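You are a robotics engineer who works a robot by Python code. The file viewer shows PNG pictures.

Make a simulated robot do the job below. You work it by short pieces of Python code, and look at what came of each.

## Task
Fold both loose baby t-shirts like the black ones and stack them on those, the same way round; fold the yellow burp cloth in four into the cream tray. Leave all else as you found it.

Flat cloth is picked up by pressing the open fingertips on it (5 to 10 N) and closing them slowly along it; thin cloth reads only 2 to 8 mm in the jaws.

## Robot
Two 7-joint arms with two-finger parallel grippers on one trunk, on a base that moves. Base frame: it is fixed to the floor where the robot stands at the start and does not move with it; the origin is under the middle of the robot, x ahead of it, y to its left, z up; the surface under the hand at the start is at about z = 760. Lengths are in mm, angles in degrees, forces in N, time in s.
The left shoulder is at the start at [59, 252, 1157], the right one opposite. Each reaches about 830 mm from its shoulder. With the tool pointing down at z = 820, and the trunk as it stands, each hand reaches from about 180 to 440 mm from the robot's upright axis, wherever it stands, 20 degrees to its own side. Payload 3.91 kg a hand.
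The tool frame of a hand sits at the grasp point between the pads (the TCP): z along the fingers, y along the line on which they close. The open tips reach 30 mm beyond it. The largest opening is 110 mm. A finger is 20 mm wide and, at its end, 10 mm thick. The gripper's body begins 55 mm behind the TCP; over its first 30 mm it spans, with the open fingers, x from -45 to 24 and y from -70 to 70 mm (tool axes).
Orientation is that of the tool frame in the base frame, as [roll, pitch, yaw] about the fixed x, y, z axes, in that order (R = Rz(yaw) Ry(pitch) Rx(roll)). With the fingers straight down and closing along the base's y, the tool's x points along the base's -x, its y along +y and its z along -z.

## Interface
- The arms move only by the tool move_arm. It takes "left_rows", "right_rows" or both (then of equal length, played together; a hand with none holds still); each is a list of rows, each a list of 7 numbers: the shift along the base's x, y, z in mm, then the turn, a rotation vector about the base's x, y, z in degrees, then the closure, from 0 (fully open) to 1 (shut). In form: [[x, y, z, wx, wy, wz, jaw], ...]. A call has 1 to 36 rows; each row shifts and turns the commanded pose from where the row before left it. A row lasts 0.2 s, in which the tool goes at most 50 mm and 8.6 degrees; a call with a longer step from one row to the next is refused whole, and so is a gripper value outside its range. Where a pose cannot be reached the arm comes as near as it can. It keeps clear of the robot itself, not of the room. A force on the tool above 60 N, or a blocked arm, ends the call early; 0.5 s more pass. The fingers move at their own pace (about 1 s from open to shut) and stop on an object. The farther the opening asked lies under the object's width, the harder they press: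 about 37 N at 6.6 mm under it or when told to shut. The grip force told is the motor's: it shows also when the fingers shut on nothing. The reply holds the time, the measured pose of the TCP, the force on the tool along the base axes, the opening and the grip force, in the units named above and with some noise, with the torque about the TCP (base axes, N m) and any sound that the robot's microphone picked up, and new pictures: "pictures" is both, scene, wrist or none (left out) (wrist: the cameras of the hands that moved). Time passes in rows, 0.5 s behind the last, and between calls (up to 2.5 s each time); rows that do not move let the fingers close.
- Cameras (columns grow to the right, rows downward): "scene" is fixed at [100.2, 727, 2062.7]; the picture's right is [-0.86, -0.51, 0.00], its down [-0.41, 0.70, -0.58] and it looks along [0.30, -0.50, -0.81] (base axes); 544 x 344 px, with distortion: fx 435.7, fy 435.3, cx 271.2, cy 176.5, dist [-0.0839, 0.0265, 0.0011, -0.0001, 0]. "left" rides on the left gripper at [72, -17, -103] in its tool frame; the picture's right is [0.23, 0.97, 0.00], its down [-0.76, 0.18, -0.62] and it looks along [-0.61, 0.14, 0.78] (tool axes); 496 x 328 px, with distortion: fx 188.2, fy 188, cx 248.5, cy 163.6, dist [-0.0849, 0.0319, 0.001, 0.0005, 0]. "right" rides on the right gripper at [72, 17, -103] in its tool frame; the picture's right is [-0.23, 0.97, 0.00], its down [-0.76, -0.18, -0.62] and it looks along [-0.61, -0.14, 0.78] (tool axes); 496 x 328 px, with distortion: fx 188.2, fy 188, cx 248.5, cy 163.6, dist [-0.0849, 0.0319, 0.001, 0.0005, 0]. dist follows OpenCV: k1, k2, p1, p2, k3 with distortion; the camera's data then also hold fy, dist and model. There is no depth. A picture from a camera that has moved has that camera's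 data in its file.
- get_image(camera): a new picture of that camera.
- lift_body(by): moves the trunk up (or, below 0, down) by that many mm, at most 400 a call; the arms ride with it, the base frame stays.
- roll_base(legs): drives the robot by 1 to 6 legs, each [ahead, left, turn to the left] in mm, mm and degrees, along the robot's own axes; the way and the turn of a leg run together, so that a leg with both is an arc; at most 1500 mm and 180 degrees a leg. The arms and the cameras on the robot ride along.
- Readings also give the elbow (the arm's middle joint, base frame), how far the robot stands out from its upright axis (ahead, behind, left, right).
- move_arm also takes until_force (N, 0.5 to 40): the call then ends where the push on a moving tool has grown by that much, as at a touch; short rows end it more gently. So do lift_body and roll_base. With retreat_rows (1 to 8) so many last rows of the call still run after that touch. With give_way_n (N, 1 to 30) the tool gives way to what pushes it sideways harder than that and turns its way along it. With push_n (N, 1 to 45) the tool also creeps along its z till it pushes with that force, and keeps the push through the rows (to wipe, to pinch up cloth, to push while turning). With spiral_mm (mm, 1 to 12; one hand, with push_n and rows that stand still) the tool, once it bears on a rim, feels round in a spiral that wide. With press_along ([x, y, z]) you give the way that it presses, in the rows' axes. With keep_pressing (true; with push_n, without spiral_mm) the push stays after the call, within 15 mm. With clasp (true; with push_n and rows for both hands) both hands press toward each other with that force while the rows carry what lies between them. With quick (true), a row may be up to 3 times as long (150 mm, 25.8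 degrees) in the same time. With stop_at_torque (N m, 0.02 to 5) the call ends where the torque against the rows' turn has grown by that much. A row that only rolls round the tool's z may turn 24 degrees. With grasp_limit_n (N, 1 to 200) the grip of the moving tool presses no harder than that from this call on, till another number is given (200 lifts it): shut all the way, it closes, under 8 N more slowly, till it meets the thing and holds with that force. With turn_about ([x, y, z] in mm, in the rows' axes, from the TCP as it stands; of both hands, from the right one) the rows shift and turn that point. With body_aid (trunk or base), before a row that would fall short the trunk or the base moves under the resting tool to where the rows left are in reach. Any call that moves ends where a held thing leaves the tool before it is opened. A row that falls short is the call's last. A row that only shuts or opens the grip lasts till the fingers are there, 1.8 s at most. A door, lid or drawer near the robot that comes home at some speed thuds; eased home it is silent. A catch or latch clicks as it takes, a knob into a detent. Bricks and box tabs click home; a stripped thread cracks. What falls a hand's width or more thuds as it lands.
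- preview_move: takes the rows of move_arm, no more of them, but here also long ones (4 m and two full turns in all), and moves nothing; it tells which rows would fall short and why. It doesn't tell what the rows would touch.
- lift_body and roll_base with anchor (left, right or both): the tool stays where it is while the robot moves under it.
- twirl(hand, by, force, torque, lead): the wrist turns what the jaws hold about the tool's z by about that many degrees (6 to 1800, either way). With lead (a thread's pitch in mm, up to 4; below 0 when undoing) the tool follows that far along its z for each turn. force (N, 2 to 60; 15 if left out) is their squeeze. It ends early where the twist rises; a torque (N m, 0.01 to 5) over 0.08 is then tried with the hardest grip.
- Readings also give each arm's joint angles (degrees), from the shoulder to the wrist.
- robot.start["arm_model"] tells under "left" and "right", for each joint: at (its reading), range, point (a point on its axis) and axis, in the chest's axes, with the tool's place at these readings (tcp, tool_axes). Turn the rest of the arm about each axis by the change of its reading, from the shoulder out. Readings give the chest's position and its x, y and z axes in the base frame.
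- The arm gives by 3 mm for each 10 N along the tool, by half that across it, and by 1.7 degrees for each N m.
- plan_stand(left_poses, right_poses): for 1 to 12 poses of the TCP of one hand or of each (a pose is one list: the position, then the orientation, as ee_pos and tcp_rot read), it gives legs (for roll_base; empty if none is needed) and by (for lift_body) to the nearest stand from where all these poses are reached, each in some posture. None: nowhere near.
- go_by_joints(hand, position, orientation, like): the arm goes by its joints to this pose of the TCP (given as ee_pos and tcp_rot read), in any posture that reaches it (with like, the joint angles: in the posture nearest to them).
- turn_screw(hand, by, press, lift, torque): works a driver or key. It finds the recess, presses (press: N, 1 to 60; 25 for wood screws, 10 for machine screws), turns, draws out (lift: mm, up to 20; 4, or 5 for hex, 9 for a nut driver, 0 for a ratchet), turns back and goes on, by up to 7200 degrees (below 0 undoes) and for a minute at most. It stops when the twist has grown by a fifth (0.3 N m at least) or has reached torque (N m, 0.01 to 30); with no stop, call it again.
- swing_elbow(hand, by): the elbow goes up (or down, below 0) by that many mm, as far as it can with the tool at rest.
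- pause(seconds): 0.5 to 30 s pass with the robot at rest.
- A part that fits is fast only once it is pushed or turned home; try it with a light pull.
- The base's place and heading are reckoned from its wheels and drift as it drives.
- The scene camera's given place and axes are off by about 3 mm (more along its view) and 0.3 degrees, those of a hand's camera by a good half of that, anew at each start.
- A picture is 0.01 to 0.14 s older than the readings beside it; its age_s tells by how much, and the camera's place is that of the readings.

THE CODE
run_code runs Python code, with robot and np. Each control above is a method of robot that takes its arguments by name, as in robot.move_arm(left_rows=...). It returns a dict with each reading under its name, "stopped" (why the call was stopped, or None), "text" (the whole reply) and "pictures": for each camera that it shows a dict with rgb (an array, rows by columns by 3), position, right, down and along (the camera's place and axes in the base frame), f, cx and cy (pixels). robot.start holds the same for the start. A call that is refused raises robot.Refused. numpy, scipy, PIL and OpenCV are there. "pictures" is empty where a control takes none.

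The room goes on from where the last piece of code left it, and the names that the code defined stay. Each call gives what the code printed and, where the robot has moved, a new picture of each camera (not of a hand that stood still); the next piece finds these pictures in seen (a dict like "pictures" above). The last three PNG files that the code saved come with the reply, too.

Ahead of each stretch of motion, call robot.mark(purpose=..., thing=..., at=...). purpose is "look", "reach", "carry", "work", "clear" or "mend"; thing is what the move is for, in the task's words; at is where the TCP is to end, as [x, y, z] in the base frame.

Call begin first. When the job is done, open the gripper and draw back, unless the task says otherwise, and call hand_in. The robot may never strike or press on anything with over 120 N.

Request:
begin()

```text
The code runs in /workdir/runs/start0.
time: 0.0
left_ee_pos: [486.0, 90.1, 1207.7]
left_tcp_rot: [180.0, 0.3, -179.7]
left_force: [0.0, 0.0, 0.0]
left_wrist_torque: [0.0, 0.0, 0.0]
left_grip_width: 109.9
left_gripper_force: 0.0
left_joint angles: [146.4, 21.8, -93.3, 84.1, -61.6, 101.1, -115.4]
left_elbow: [332.1, 348.2, 1324.1]
right_ee_pos: [569.6, -111.5, 1153.0]
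right_tcp_rot: [179.9, -0.2, -179.7]
right_force: [0.0, 0.0, 0.0]
right_wrist_torque: [0.0, 0.0, 0.0]
right_grip_width: 109.9
right_gripper_force: 0.1
right_joint angles: [140.8, 17.9, -100.9, 68.8, -65.9, 96.8, -130.4]
right_elbow: [354.0, -326.1, 1295.0]
trunk travel left (down, up): [-419.0, 95.0]
robot x, y, heading: [1.8, -1.6, -0.1]
stands out: [620.0, 280.0, 410.0, 400.0]
chest position: [40.4, -0.0, 1165.7]
chest axes: [[0.9081, 0.0, -0.4187], [0.0, 1.0, 0.0], [0.4187, 0.0, 0.9081]]
at 0 s; pictures: scene, right, left
```

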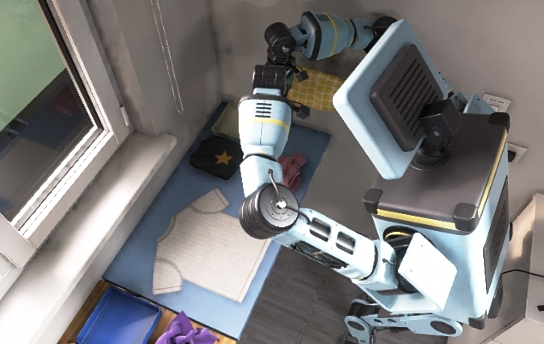

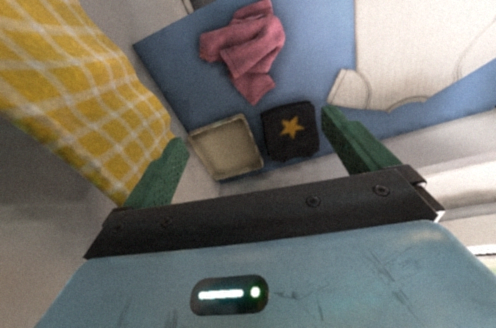

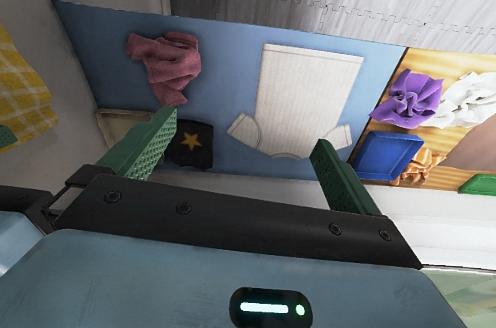

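```python
import cv2, json
from PIL import Image
print(robot.start.keys())
for k,v in robot.start['pictures'].items():
    print(k,{a:(b if a!='rgb' else b.shape) for a,b in v.items()})
def up(p,name,s=3,crop=None):
    im=p['rgb'] if isinstance(p,dict) else p
    if crop: im=im[crop[1]:crop[3],crop[0]:crop[2]]
    im=cv2.resize(np.ascontiguousarray(im),None,fx=s,fy=s,interpolation=cv2.INTER_CUBIC)
    Image.fromarray(im).save(name)
P0=robot.start['pictures']
for k in P0: up(P0[k],k+'0.png')
print(robot.start['arm_model'])
```

```text
dict_keys(['stopped', 'text', 'time', 'left_ee_pos', 'left_tcp_rot', 'left_force', 'left_wrist_torque', 'left_grip_width', 'left_gripper_force', 'left_joint angles', 'left_elbow', 'right_ee_pos', 'right_tcp_rot', 'right_force', 'right_wrist_torque', 'right_grip_width', 'right_gripper_force', 'right_joint angles', 'right_elbow', 'trunk travel left (down, up)', 'robot x, y, heading', 'stands out', 'chest position', 'chest axes', 'pictures', 'arm_model'])
scene {'position': array([ 100.2,  727. , 2062.7]), 'right': array([-0.8619, -0.5071,  0.    ]), 'down': array([-0.4114,  0.6993, -0.5846]), 'along': array([ 0.2965, -0.5039, -0.8113]), 'f': 435.7, 'cx': 271.2, 'cy': 176.5, 'fy': 435.3, 'dist': array([-0.0839,  0.0265,  0.0011, -0.0001,  0.    ]), 'model': 'radial', 'age_s': 0.031, 'rgb': (344, 544, 3)}
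right {'position': array([ 497.2,  -95.4, 1256.8]), 'right': array([2.220e-01, 9.751e-01, 4.000e-04]), 'down': array([ 0.7655, -0.1745,  0.6193]), 'along': array([ 0.604 , -0.1371, -0.7852]), 'f': 188.2, 'cx': 248.5, 'cy': 163.6, 'fy': 188.0, 'dist': array([-0.0849,  0.0319,  0.001 ,  0.0005,  0.    ]), 'model': 'radial', 'age_s': 0.023, 'rgb': (328, 496, 3)}
left {'position': array([ 412.9,   71.9, 1310.7]), 'right': array([-2.322e-01,  9.726e-01, -2.000e-04]), 'down': array([0.7586, 0.1812, 0.6258]), 'along': array([ 0.6088,  0.1451, -0.78  ]), 'f': 188.2, 'cx': 248.5, 'cy': 163.6, 'fy': 188.0, 'dist': array([-0.0849,  0.0319,  0.001 ,  0.0005,  0.    ]), 'model': 'radial', 'age_s': 0.041, 'rgb': (328, 496, 3)}
{'left': {'at': [146.42, 21.78, -93.34, 84.14, -61.62, 101.08, -115.4], 'range': [[-66.0, 170.0], [-23.0, 147.0], [-147.0, 147.0], [2.0, 144.0], [-164.0, 164.0], [-115.0, 115.0], [-172.0, 172.0]], 'point': [[20.0, 182.0, 0.0], [20.0, 252.0, 0.0], [71.3, 289.0, 77.2], [198.5, 347.7, 265.7], [243.0, 274.7, 322.8], [306.7, 90.0, 396.7], [329.9, 90.0, 346.9]], 'axis': [[0.0, -1.0, 0.0], [-0.8331, 0.0, 0.5531], [-0.5136, -0.3711, -0.7736], [0.8197, 0.0541, -0.5702], [-0.3046, 0.8843, -0.3539], [0.8164, 0.4338, 0.3812], [-0.423, -0.0003, 0.9061]], 'slides': [False, False, False, False, False, False, False], 'tcp': [387.0, 90.0, 224.6], 'tool_axes': [[-0.9061, -0.0053, -0.423], [-0.0049, 1.0, -0.002], [0.423, 0.0003, -0.9061]]}, 'right': {'at': [140.78, 17.91, -100.89, 68.78, -65.9, 96.77, -130.39], 'range': [[-66.0, 170.0], [-23.0, 147.0], [-147.0, 147.0], [2.0, 144.0], [-164.0, 164.0], [-115.0, 115.0], [-172.0, 172.0]], 'point': [[20.0, -182.0, 0.0], [20.0, -252.0, 0.0], [80.1, -282.7, 73.6], [230.4, -326.3, 248.8], [295.9, -270.3, 304.8], [407.0, -111.6, 382.9], [429.9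, -111.6, 332.8]], 'axis': [[0.0, -1.0, 0.0], [0.7747, 0.0, -0.6324], [0.6017, -0.3075, 0.7371], [-0.724, 0.1797, 0.666], [0.5322, 0.7598, 0.3735], [-0.6963, 0.6438, -0.3175], [0.4156, 0.0009, -0.9096]], 'slides': [False, False, False, False, False, False, False], 'tcp': [486.0, -111.5, 210.1], 'tool_axes': [[-0.9095, -0.0056, -0.4156], [-0.0054, 1.0, -0.0015], [0.4156, 0.0009, -0.9096]]}}
at 0 s; pictures: scene0.png, right0.png, left0.png
```

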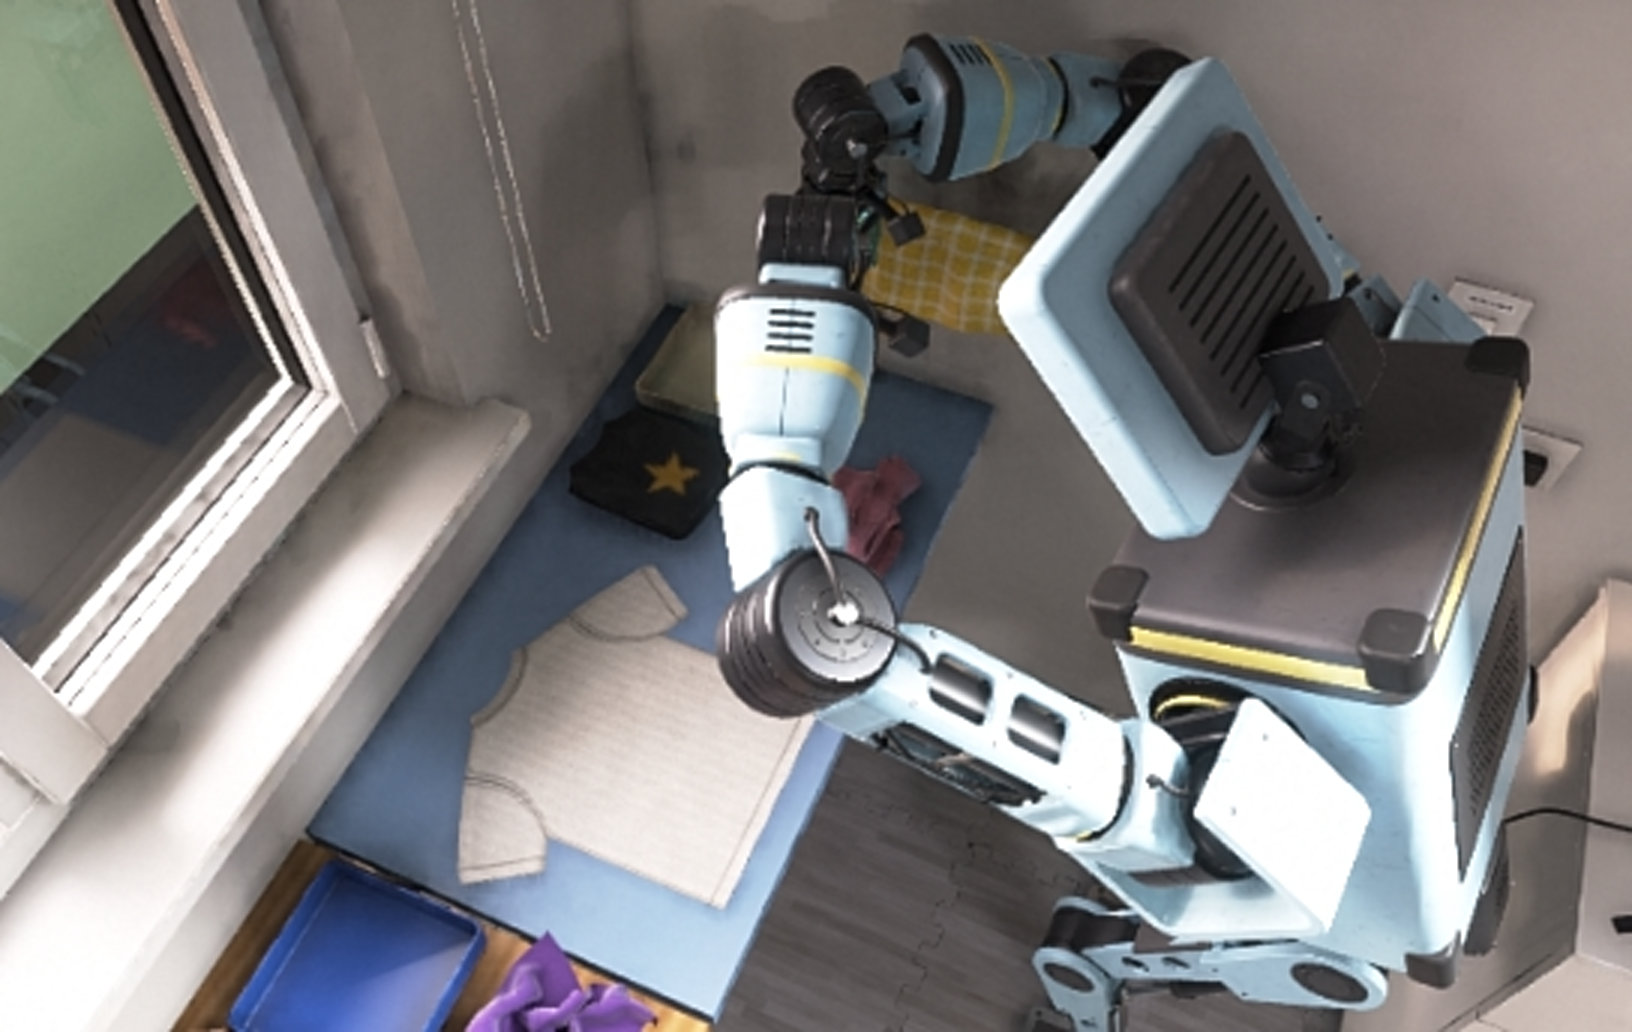

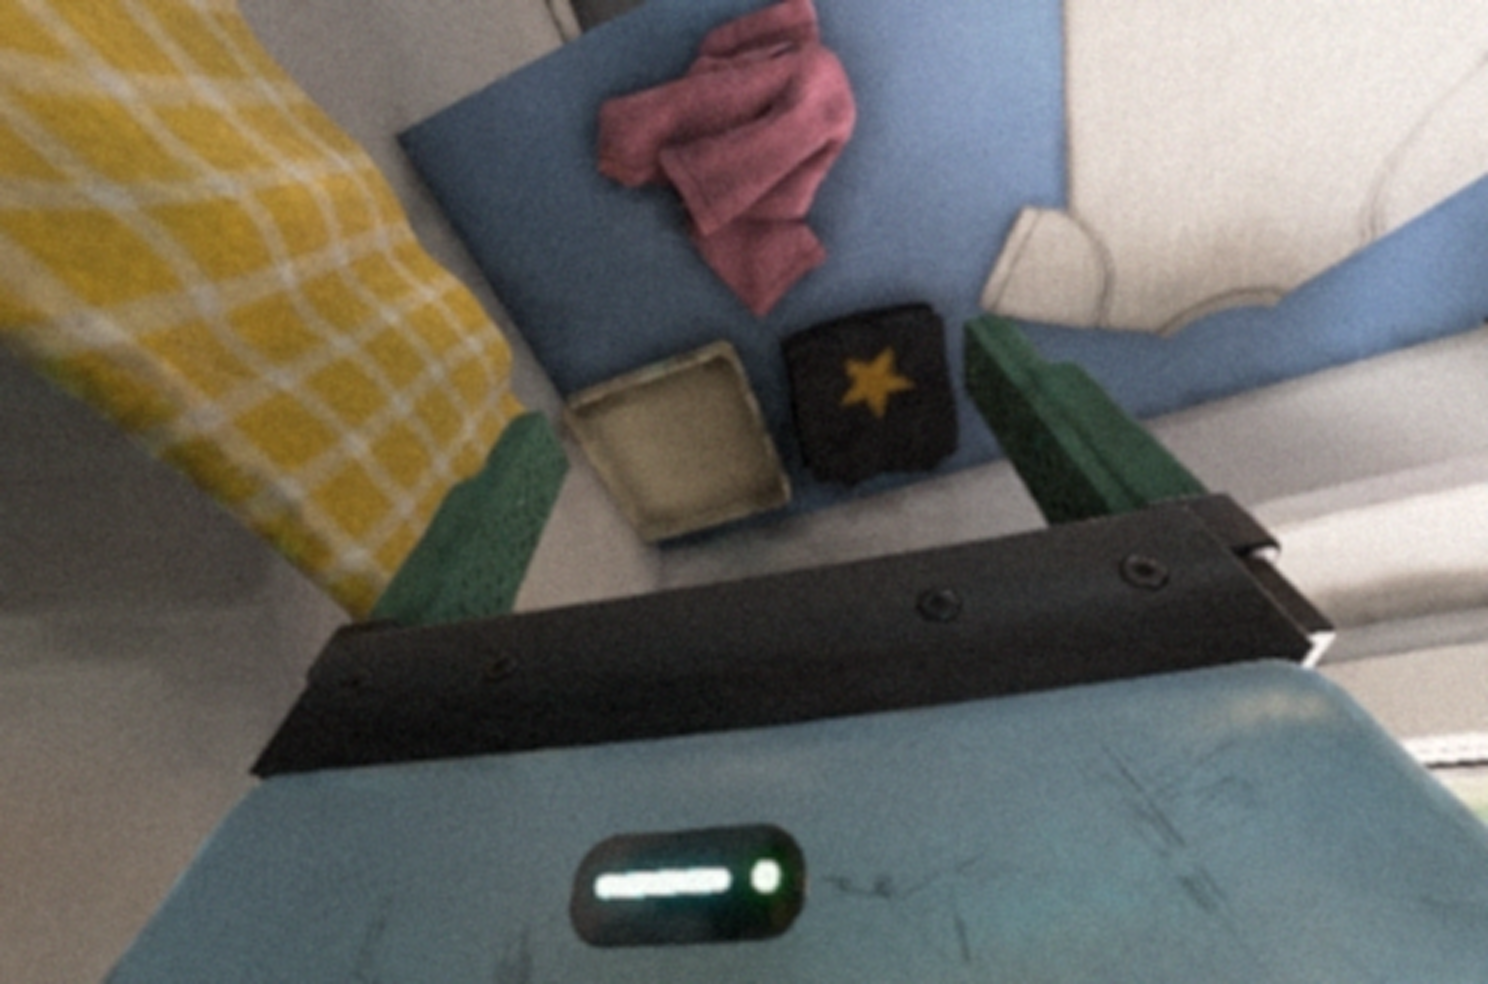

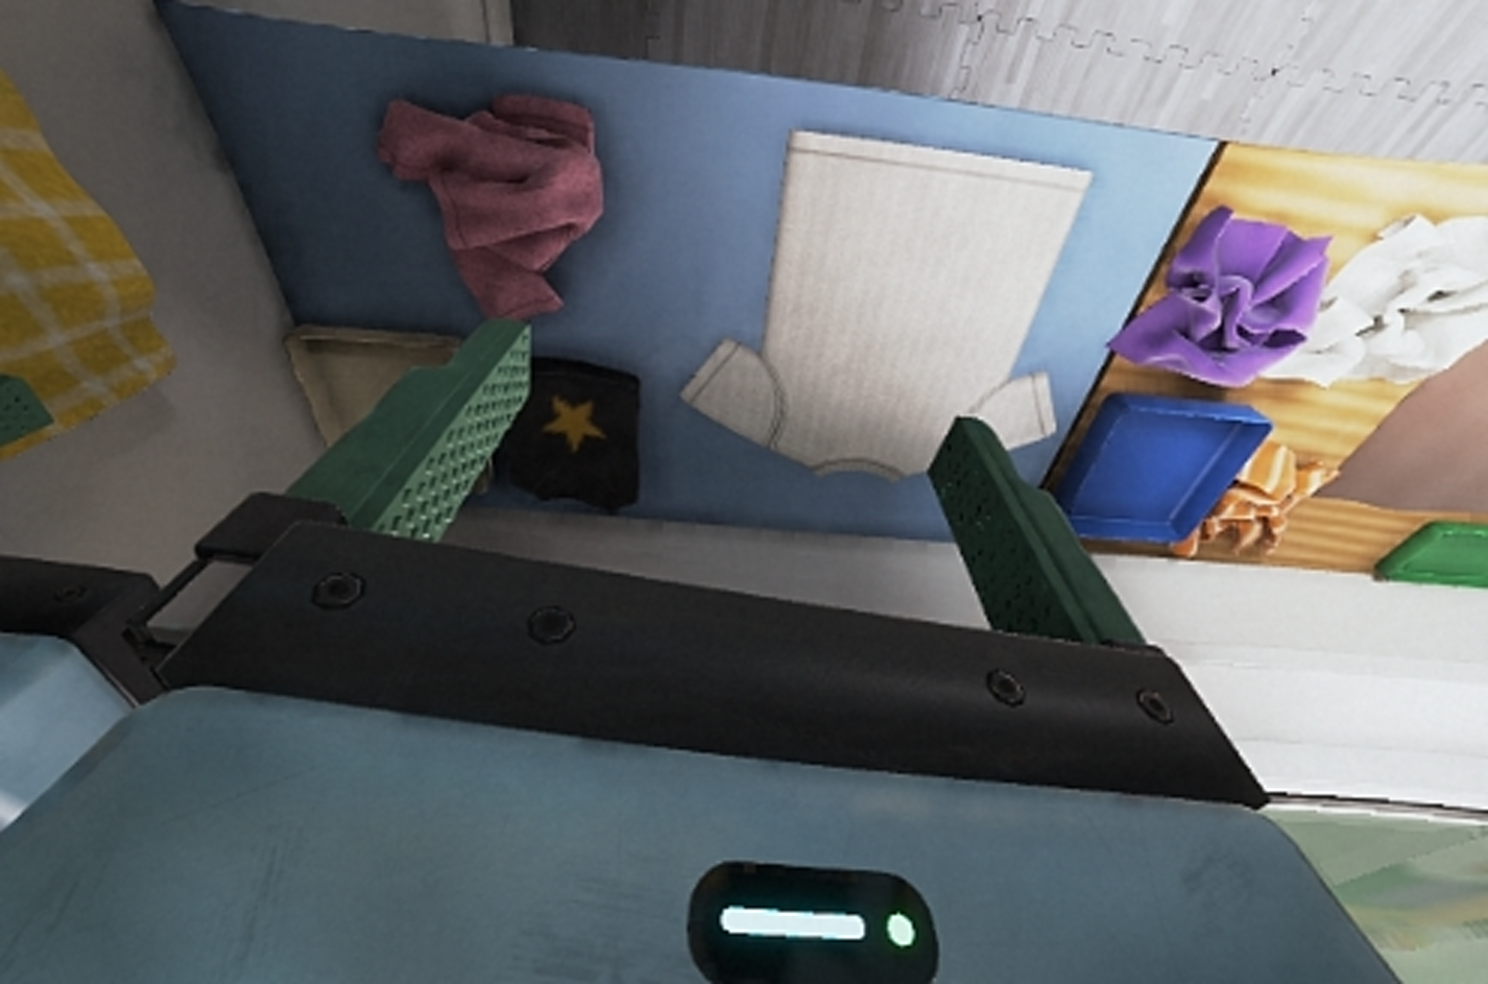

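```python
def proj(p,X):
    X=np.asarray(X,float); d=X-np.asarray(p['position'])
    x=d@np.asarray(p['right']); y=d@np.asarray(p['down']); z=d@np.asarray(p['along'])
    z=np.where(z<1e-3,1e-3,z)
    x=x/z;y=y/z
    k1,k2,p1,p2,k3=p['dist']; r2=x*x+y*y
    rad=1+k1*r2+k2*r2*r2+k3*r2**3
    xd=x*rad+2*p1*x*y+p2*(r2+2*x*x); yd=y*rad+p1*(r2+2*y*y)+2*p2*x*y
    return np.stack([p['f']*xd+p['cx'],p['fy']*yd+p['cy']],-1)
def ray(p,u,v):
    K=np.array([[p['f'],0,p['cx']],[0,p['fy'],p['cy']],[0,0,1.]])
    n=cv2.undistortPointsIter(np.array([[[u,v]]],float),K,np.array(p['dist'],float),None,None,(3,100,1e-9))[0,0]
    d=n[0]*np.asarray(p['right'])+n[1]*np.asarray(p['down'])+np.asarray(p['along'])
    return np.asarray(p['position'],float),d/np.linalg.norm(d)
def hit(p,u,v,z=760):
    o,d=ray(p,u,v); return o+d*(z-o[2])/d[2]
def tri(obs):
    A=np.zeros((3,3));b=np.zeros(3);rs=[]
    for p,u,v in obs:
        o,d=ray(p,u,v);M=np.eye(3)-np.outer(d,d);A+=M;b+=M@o;rs.append((o,M))
    X=np.linalg.solve(A,b)
    return X,[round(float(np.linalg.norm(M@(X-o))),1) for o,M in rs]
def ortho(p,name=None,z=760,xr=(250,900),yr=(-600,600),s=1.3,grid=50,gain=1.0,marks=()):
    ys=np.arange(yr[1],yr[0],-1/s); xs=np.arange(xr[1],xr[0],-1/s)
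    Y,X=np.meshgrid(ys,xs)
    uv=proj(p,np.stack([X,Y,np.full_like(X,z)],-1)).astype(np.float32)
    im=cv2.remap(np.ascontiguousarray(p['rgb']),uv[...,0],uv[...,1],cv2.INTER_CUBIC)
    if gain!=1: im=(255*(im/255.)**(1/gain)).astype(np.uint8)
    if grid:
        ov=im.copy()
        for x in range(int(np.ceil(xr[0]/grid)*grid),int(xr[1]),grid):
            r=int(round((xr[1]-x)*s)); cv2.line(ov,(0,r),(im.shape[1],r),(0,255,0),1)
        for y in range(int(np.ceil(yr[0]/grid)*grid),int(yr[1]),grid):
            c=int(round((yr[1]-y)*s)); cv2.line(ov,(c,0),(c,im.shape[0]),(0,255,0),1)
        im=cv2.addWeighted(im,0.78,ov,0.22,0)
        for x in range(int(np.ceil(xr[0]/grid)*grid),int(xr[1]),grid):
            r=int(round((xr[1]-x)*s)); cv2.putText(im,str(x),(2,r-2),0,0.42,(255,255,0),1,cv2.LINE_AA)
        for y in range(int(np.ceil(yr[0]/grid)*grid),int(yr[1]),grid):
            c=int(round((yr[1]-y)*s)); cv2.putText(im,str(y),(c+2,12),0,0.42,(255,255,0),1,cv2.LINE_AA)
    for m in marks:
        cv2.circle(im,(int(round((yr[1]-m[1])*s)),int(round((xr[1]-m[0])*s))),4,(255,0,0),1,cv2.LINE_AA)
    if name: Image.fromarray(im).save(name)
    return im
for k in P0: ortho(P0[k],'o_'+k+'.png',gain=1.3)
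```

```text
at 0 s; pictures: o_scene.png, o_right.png, o_left.png
```

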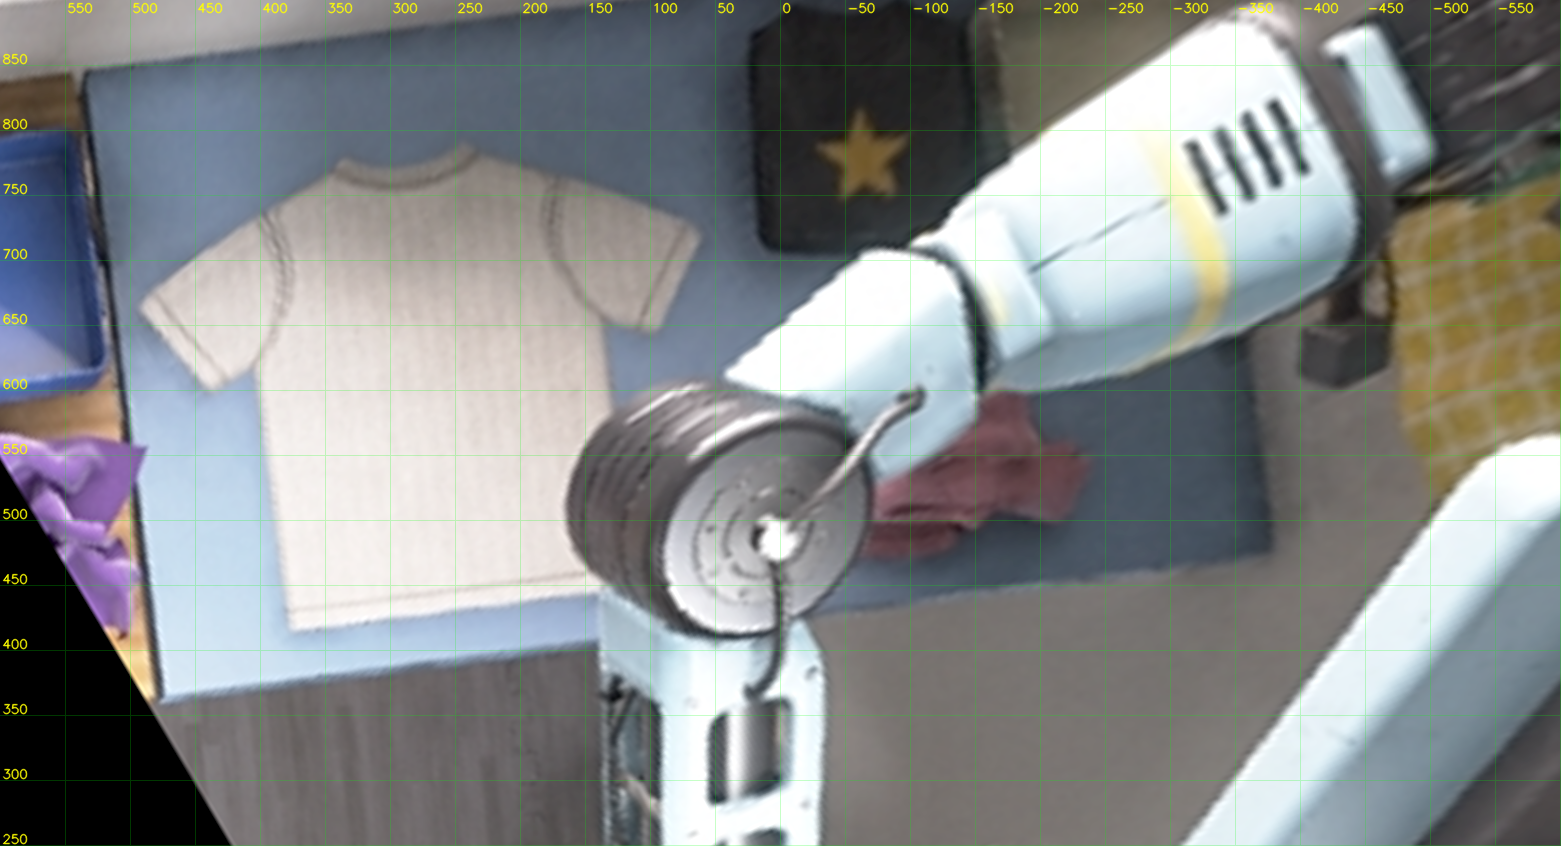

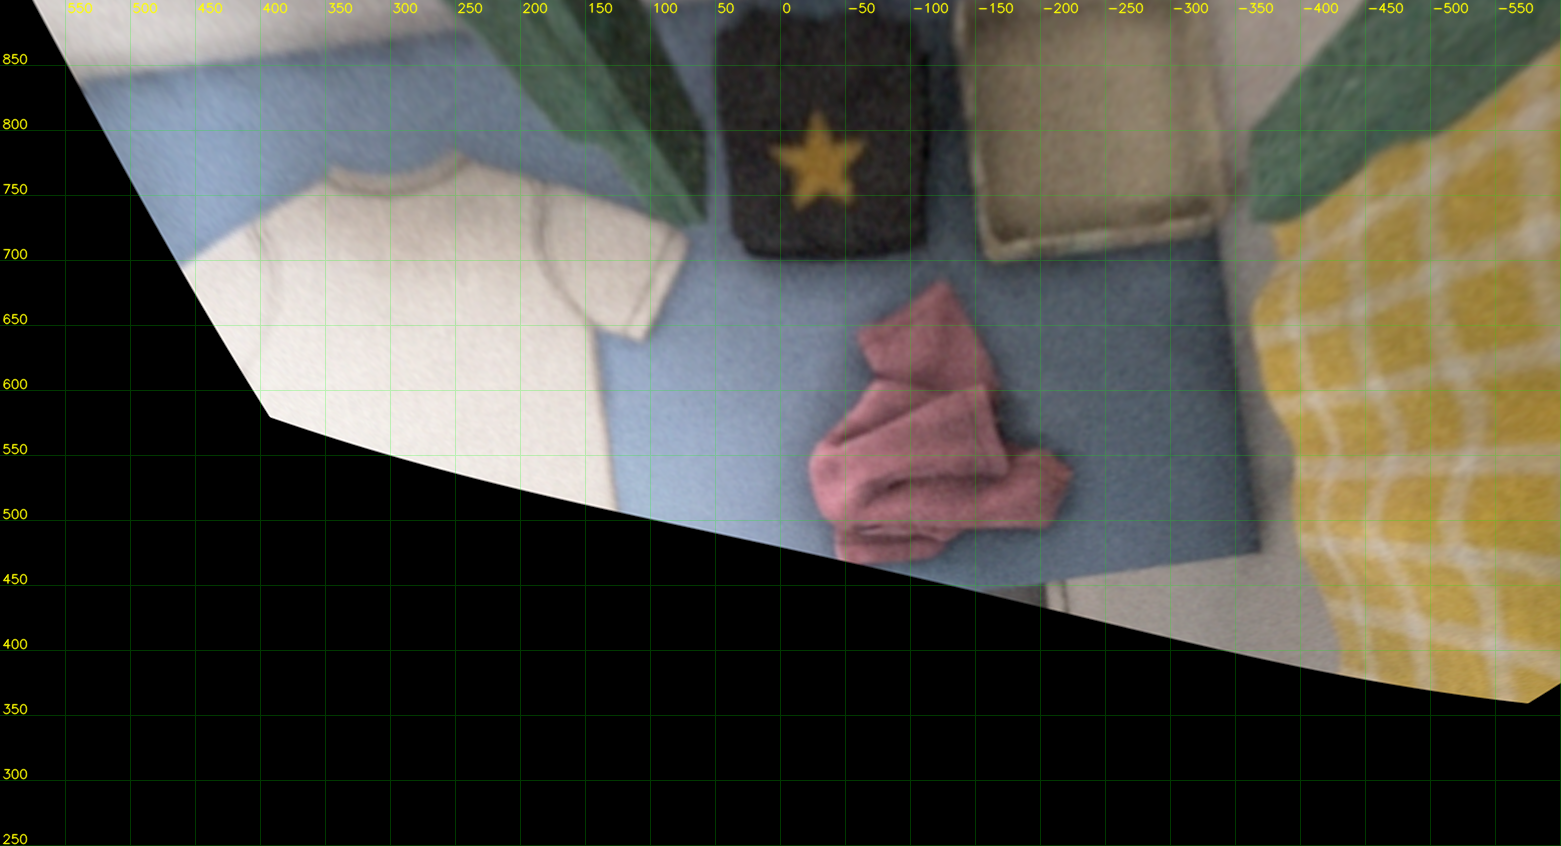

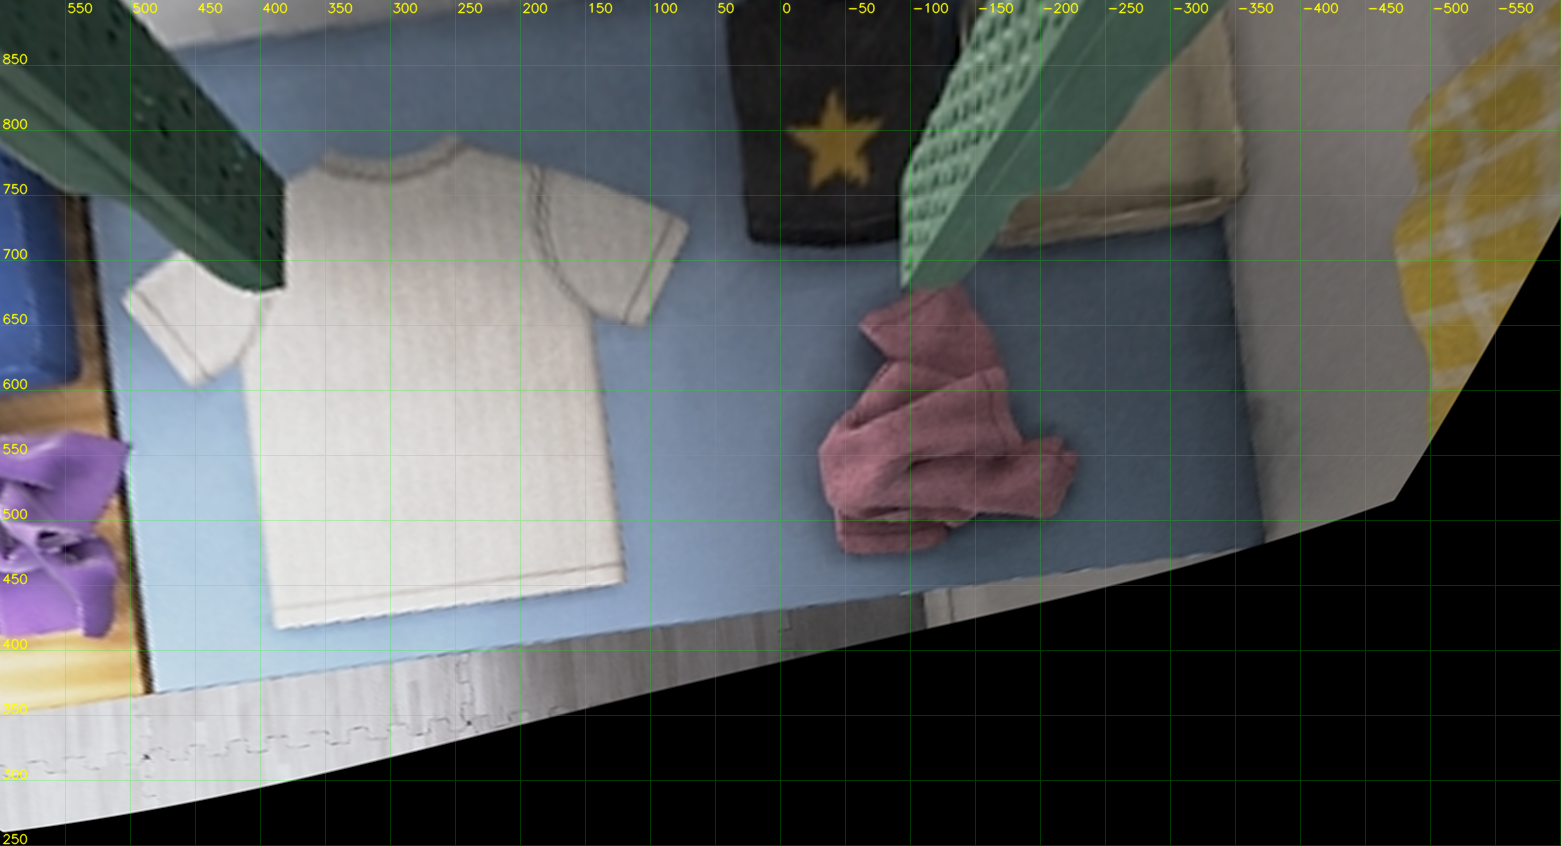

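```python
def pic(cam,n=6):
    ims=[]
    for i in range(n):
        r=robot.get_image(camera=cam); p=r['pictures'][cam]; ims.append(p['rgb'].astype(float))
    p=dict(p); p['rgb']=np.clip(np.mean(ims,0),0,255).astype(np.uint8); return p
def gam(im,g): return (255*(im/255.)**(1/g)).astype(np.uint8)
A0={k:pic(k,10) for k in ['scene','left','right']}
print(robot.get_image(camera='scene')['text'])
a=cv2.resize(gam(A0['left']['rgb'][100:185,150:235],2.0),None,fx=7,fy=7,interpolation=cv2.INTER_CUBIC)
b=cv2.resize(gam(A0['right']['rgb'][85:170,245:330],2.0),None,fx=7,fy=7,interpolation=cv2.INTER_CUBIC)
c=cv2.resize(gam(A0['scene']['rgb'][115:200,175:260],2.0),None,fx=7,fy=7,interpolation=cv2.INTER_CUBIC)
Image.fromarray(np.hstack([a[::-1,::-1],b[::-1,::-1],c])).save('stack.png')
a=cv2.resize(gam(A0['left']['rgb'][15:120,110:215],1.5),None,fx=7,fy=7,interpolation=cv2.INTER_CUBIC)
b=cv2.resize(gam(A0['right']['rgb'][0:105,190:295],1.5),None,fx=7,fy=7,interpolation=cv2.INTER_CUBIC)
Image.fromarray(np.hstack([a[::-1,::-1],b[::-1,::-1]])).save('red.png')
up(gam(A0['scene']['rgb'],1.4),'sc.png',6,crop=(200,0,460,180))
```

```text
taken
at 0 s; pictures: stack.png, red.png, sc.png
```

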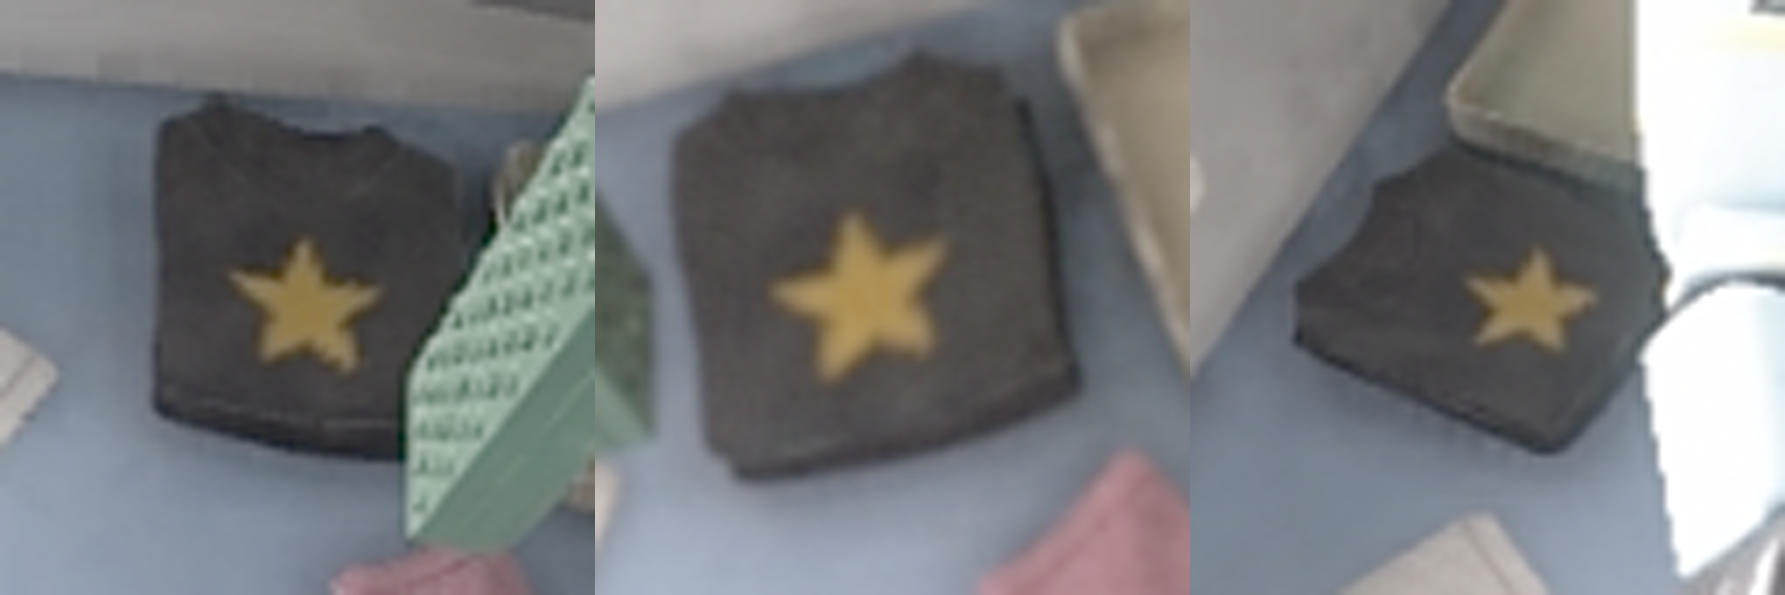

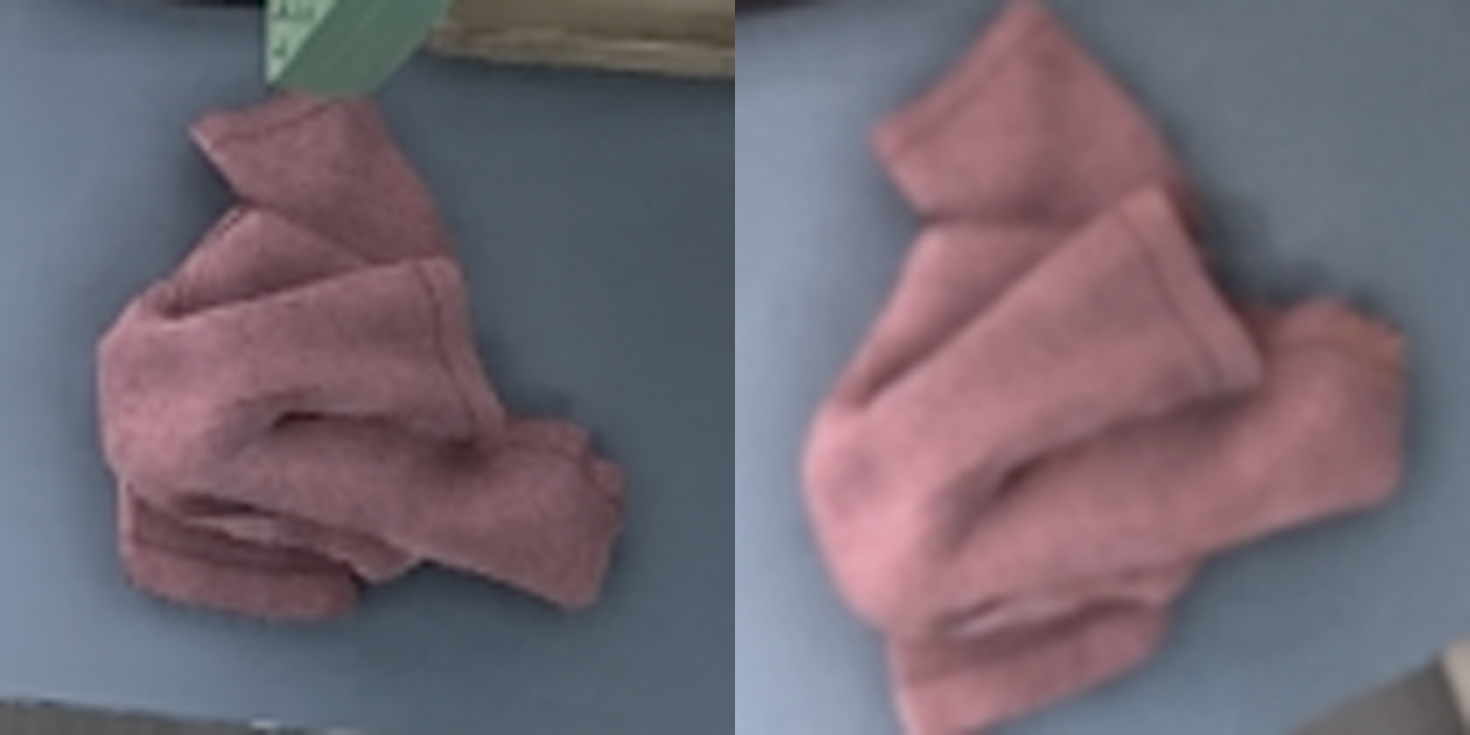

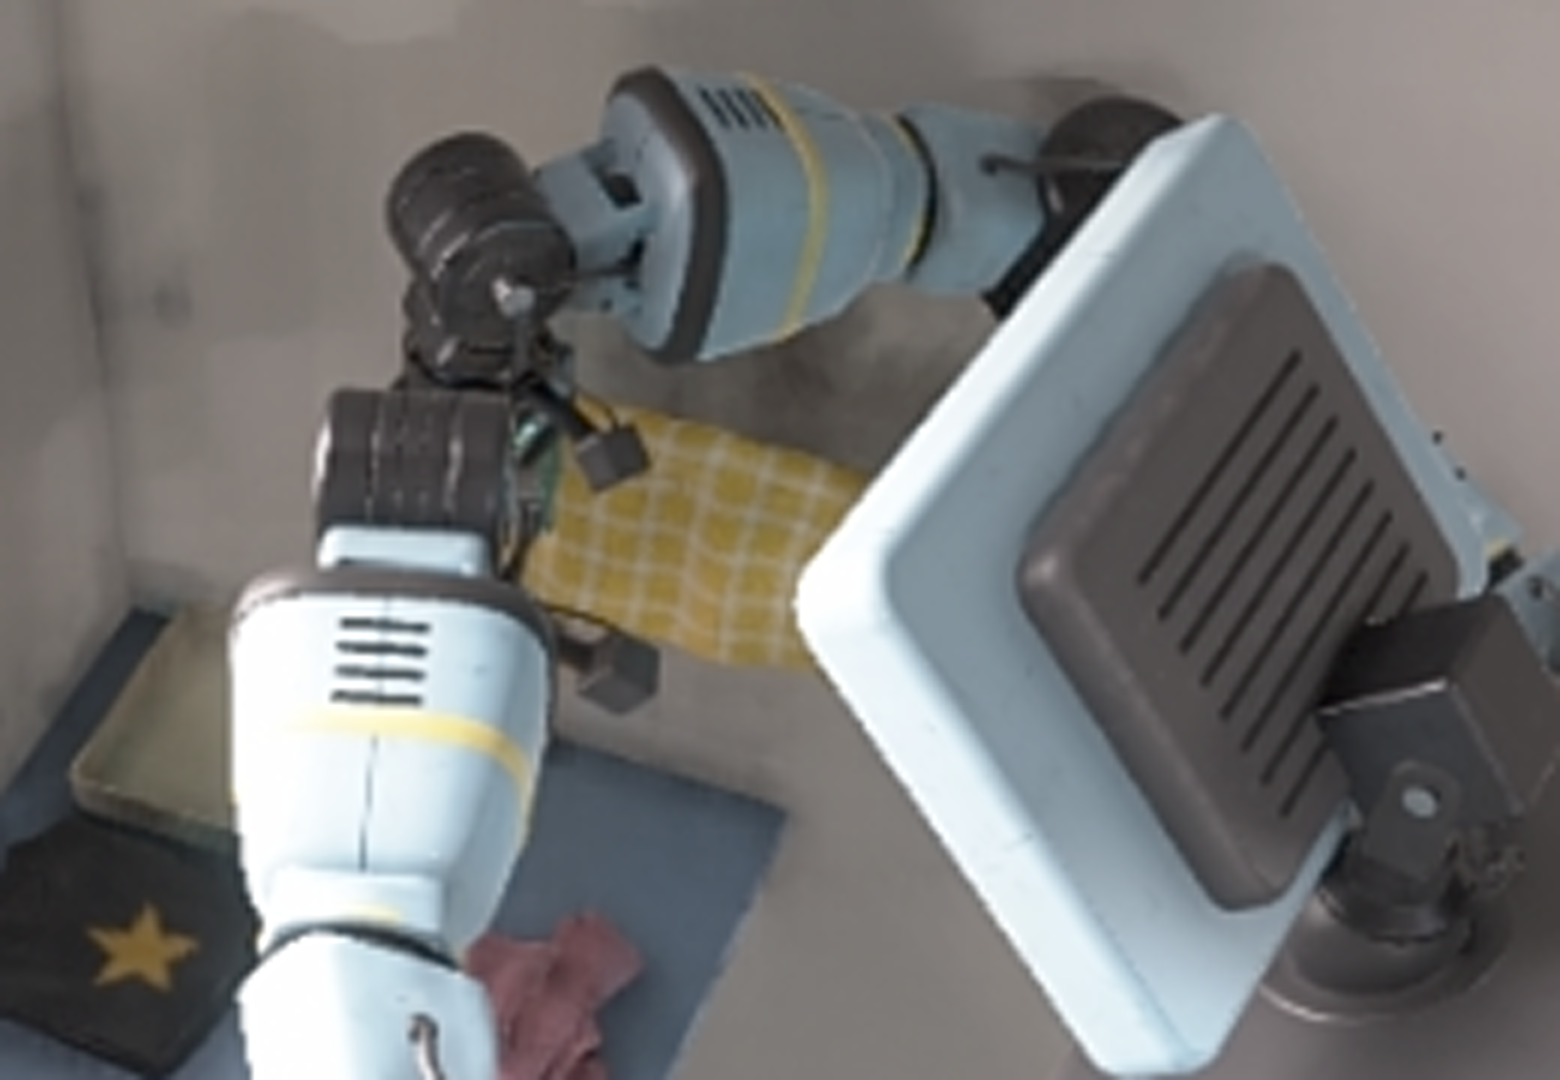

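```python
S,L,Rr=A0['scene'],A0['left'],A0['right']
def T3(*obs): return tri([(p,u/3-0.33,v/3-0.33) for p,u,v in obs])
print('star',T3((S,672,474),(L,574,422),(Rr,876,382)))
print('sleeveR tip',T3((S,651,566),(L,681,397),(Rr,980,305)))
print('sleeveR low',T3((S,689,614),(L,727,338),(Rr,1024,208)))
print('hem L',T3((S,723,908),(L,1092,172)))
print('table near right',T3((S,993,405),(Rr,399,135)))
print('table near left',T3((S,718,1018),(L,1220,141)))
print('tray near-right',T3((L,287,335),(Rr,565,408)))
print('tray far-left',T3((S,637,385),(Rr,790,497),(L,485,490)))
print('floor/wall',hit(L,513/3,45/3,0),hit(L,510/3,2/3,0),hit(Rr,580/3,32/3,0))
th=np.radians(7.6); Rt=np.array([[np.cos(th),-np.sin(th),0],[np.sin(th),np.cos(th),0],[0,0,1]])
def toT(X): return np.asarray(X,float)@Rt
def toB(X): return np.asarray(X,float)@Rt.T
for q in [hit(L,513/3,45/3,0),hit(L,510/3,2/3,0),hit(Rr,580/3,32/3,0),hit(S,993/3,405/3),hit(S,718/3,1018/3),hit(S,668/3,304/3),hit(S,308/3,830/3)]: print(toT(q).round())
up(gam(L['rgb'],1.6),'l.png',6,crop=(0,0,200,200))
up(gam(Rr['rgb'],1.6),'r.png',6,crop=(0,0,250,230))
```

```text
star (array([748.94410737, -33.34613054, 812.77345682]), [1.1, 4.0, 4.2])
sleeveR tip (array([714.85186192,  70.17661968, 773.03441415]), [1.3, 6.0, 4.8])
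sleeveR low (array([638.34185308, 103.96243248, 773.54130394]), [1.8, 5.3, 3.6])
hem L (array([414.57534927, 379.58727134, 772.90765295]), [2.1, 2.1])
table near right (array([ 474.06929783, -361.06486384,  775.92342146]), [3.9, 3.9])
table near left (array([363.28288464, 474.57742163, 767.67532759]), [5.1, 5.1])
tray near-right (array([ 708.7190431 , -308.06765727,  818.00365424]), [3.4, 3.4])
tray far-left (array([ 868.49722803, -131.72890866,  808.22194424]), [4.8, 7.6, 4.0])
floor/wall [ 4.89773868e+02 -3.60088433e+02 -2.27373675e-13] [ 426.61358152 -365.06262306    0.        ] [ 381.51476132 -371.21615446    0.        ]
[ 438. -422.   -0.]
[ 375. -418.    0.]
[ 329. -418.    0.]
[ 421. -437.  760.]
[418. 421. 760.]
[ 902. -439.  760.]
[904. 417. 760.]
at 0 s; pictures: l.png, r.png
```

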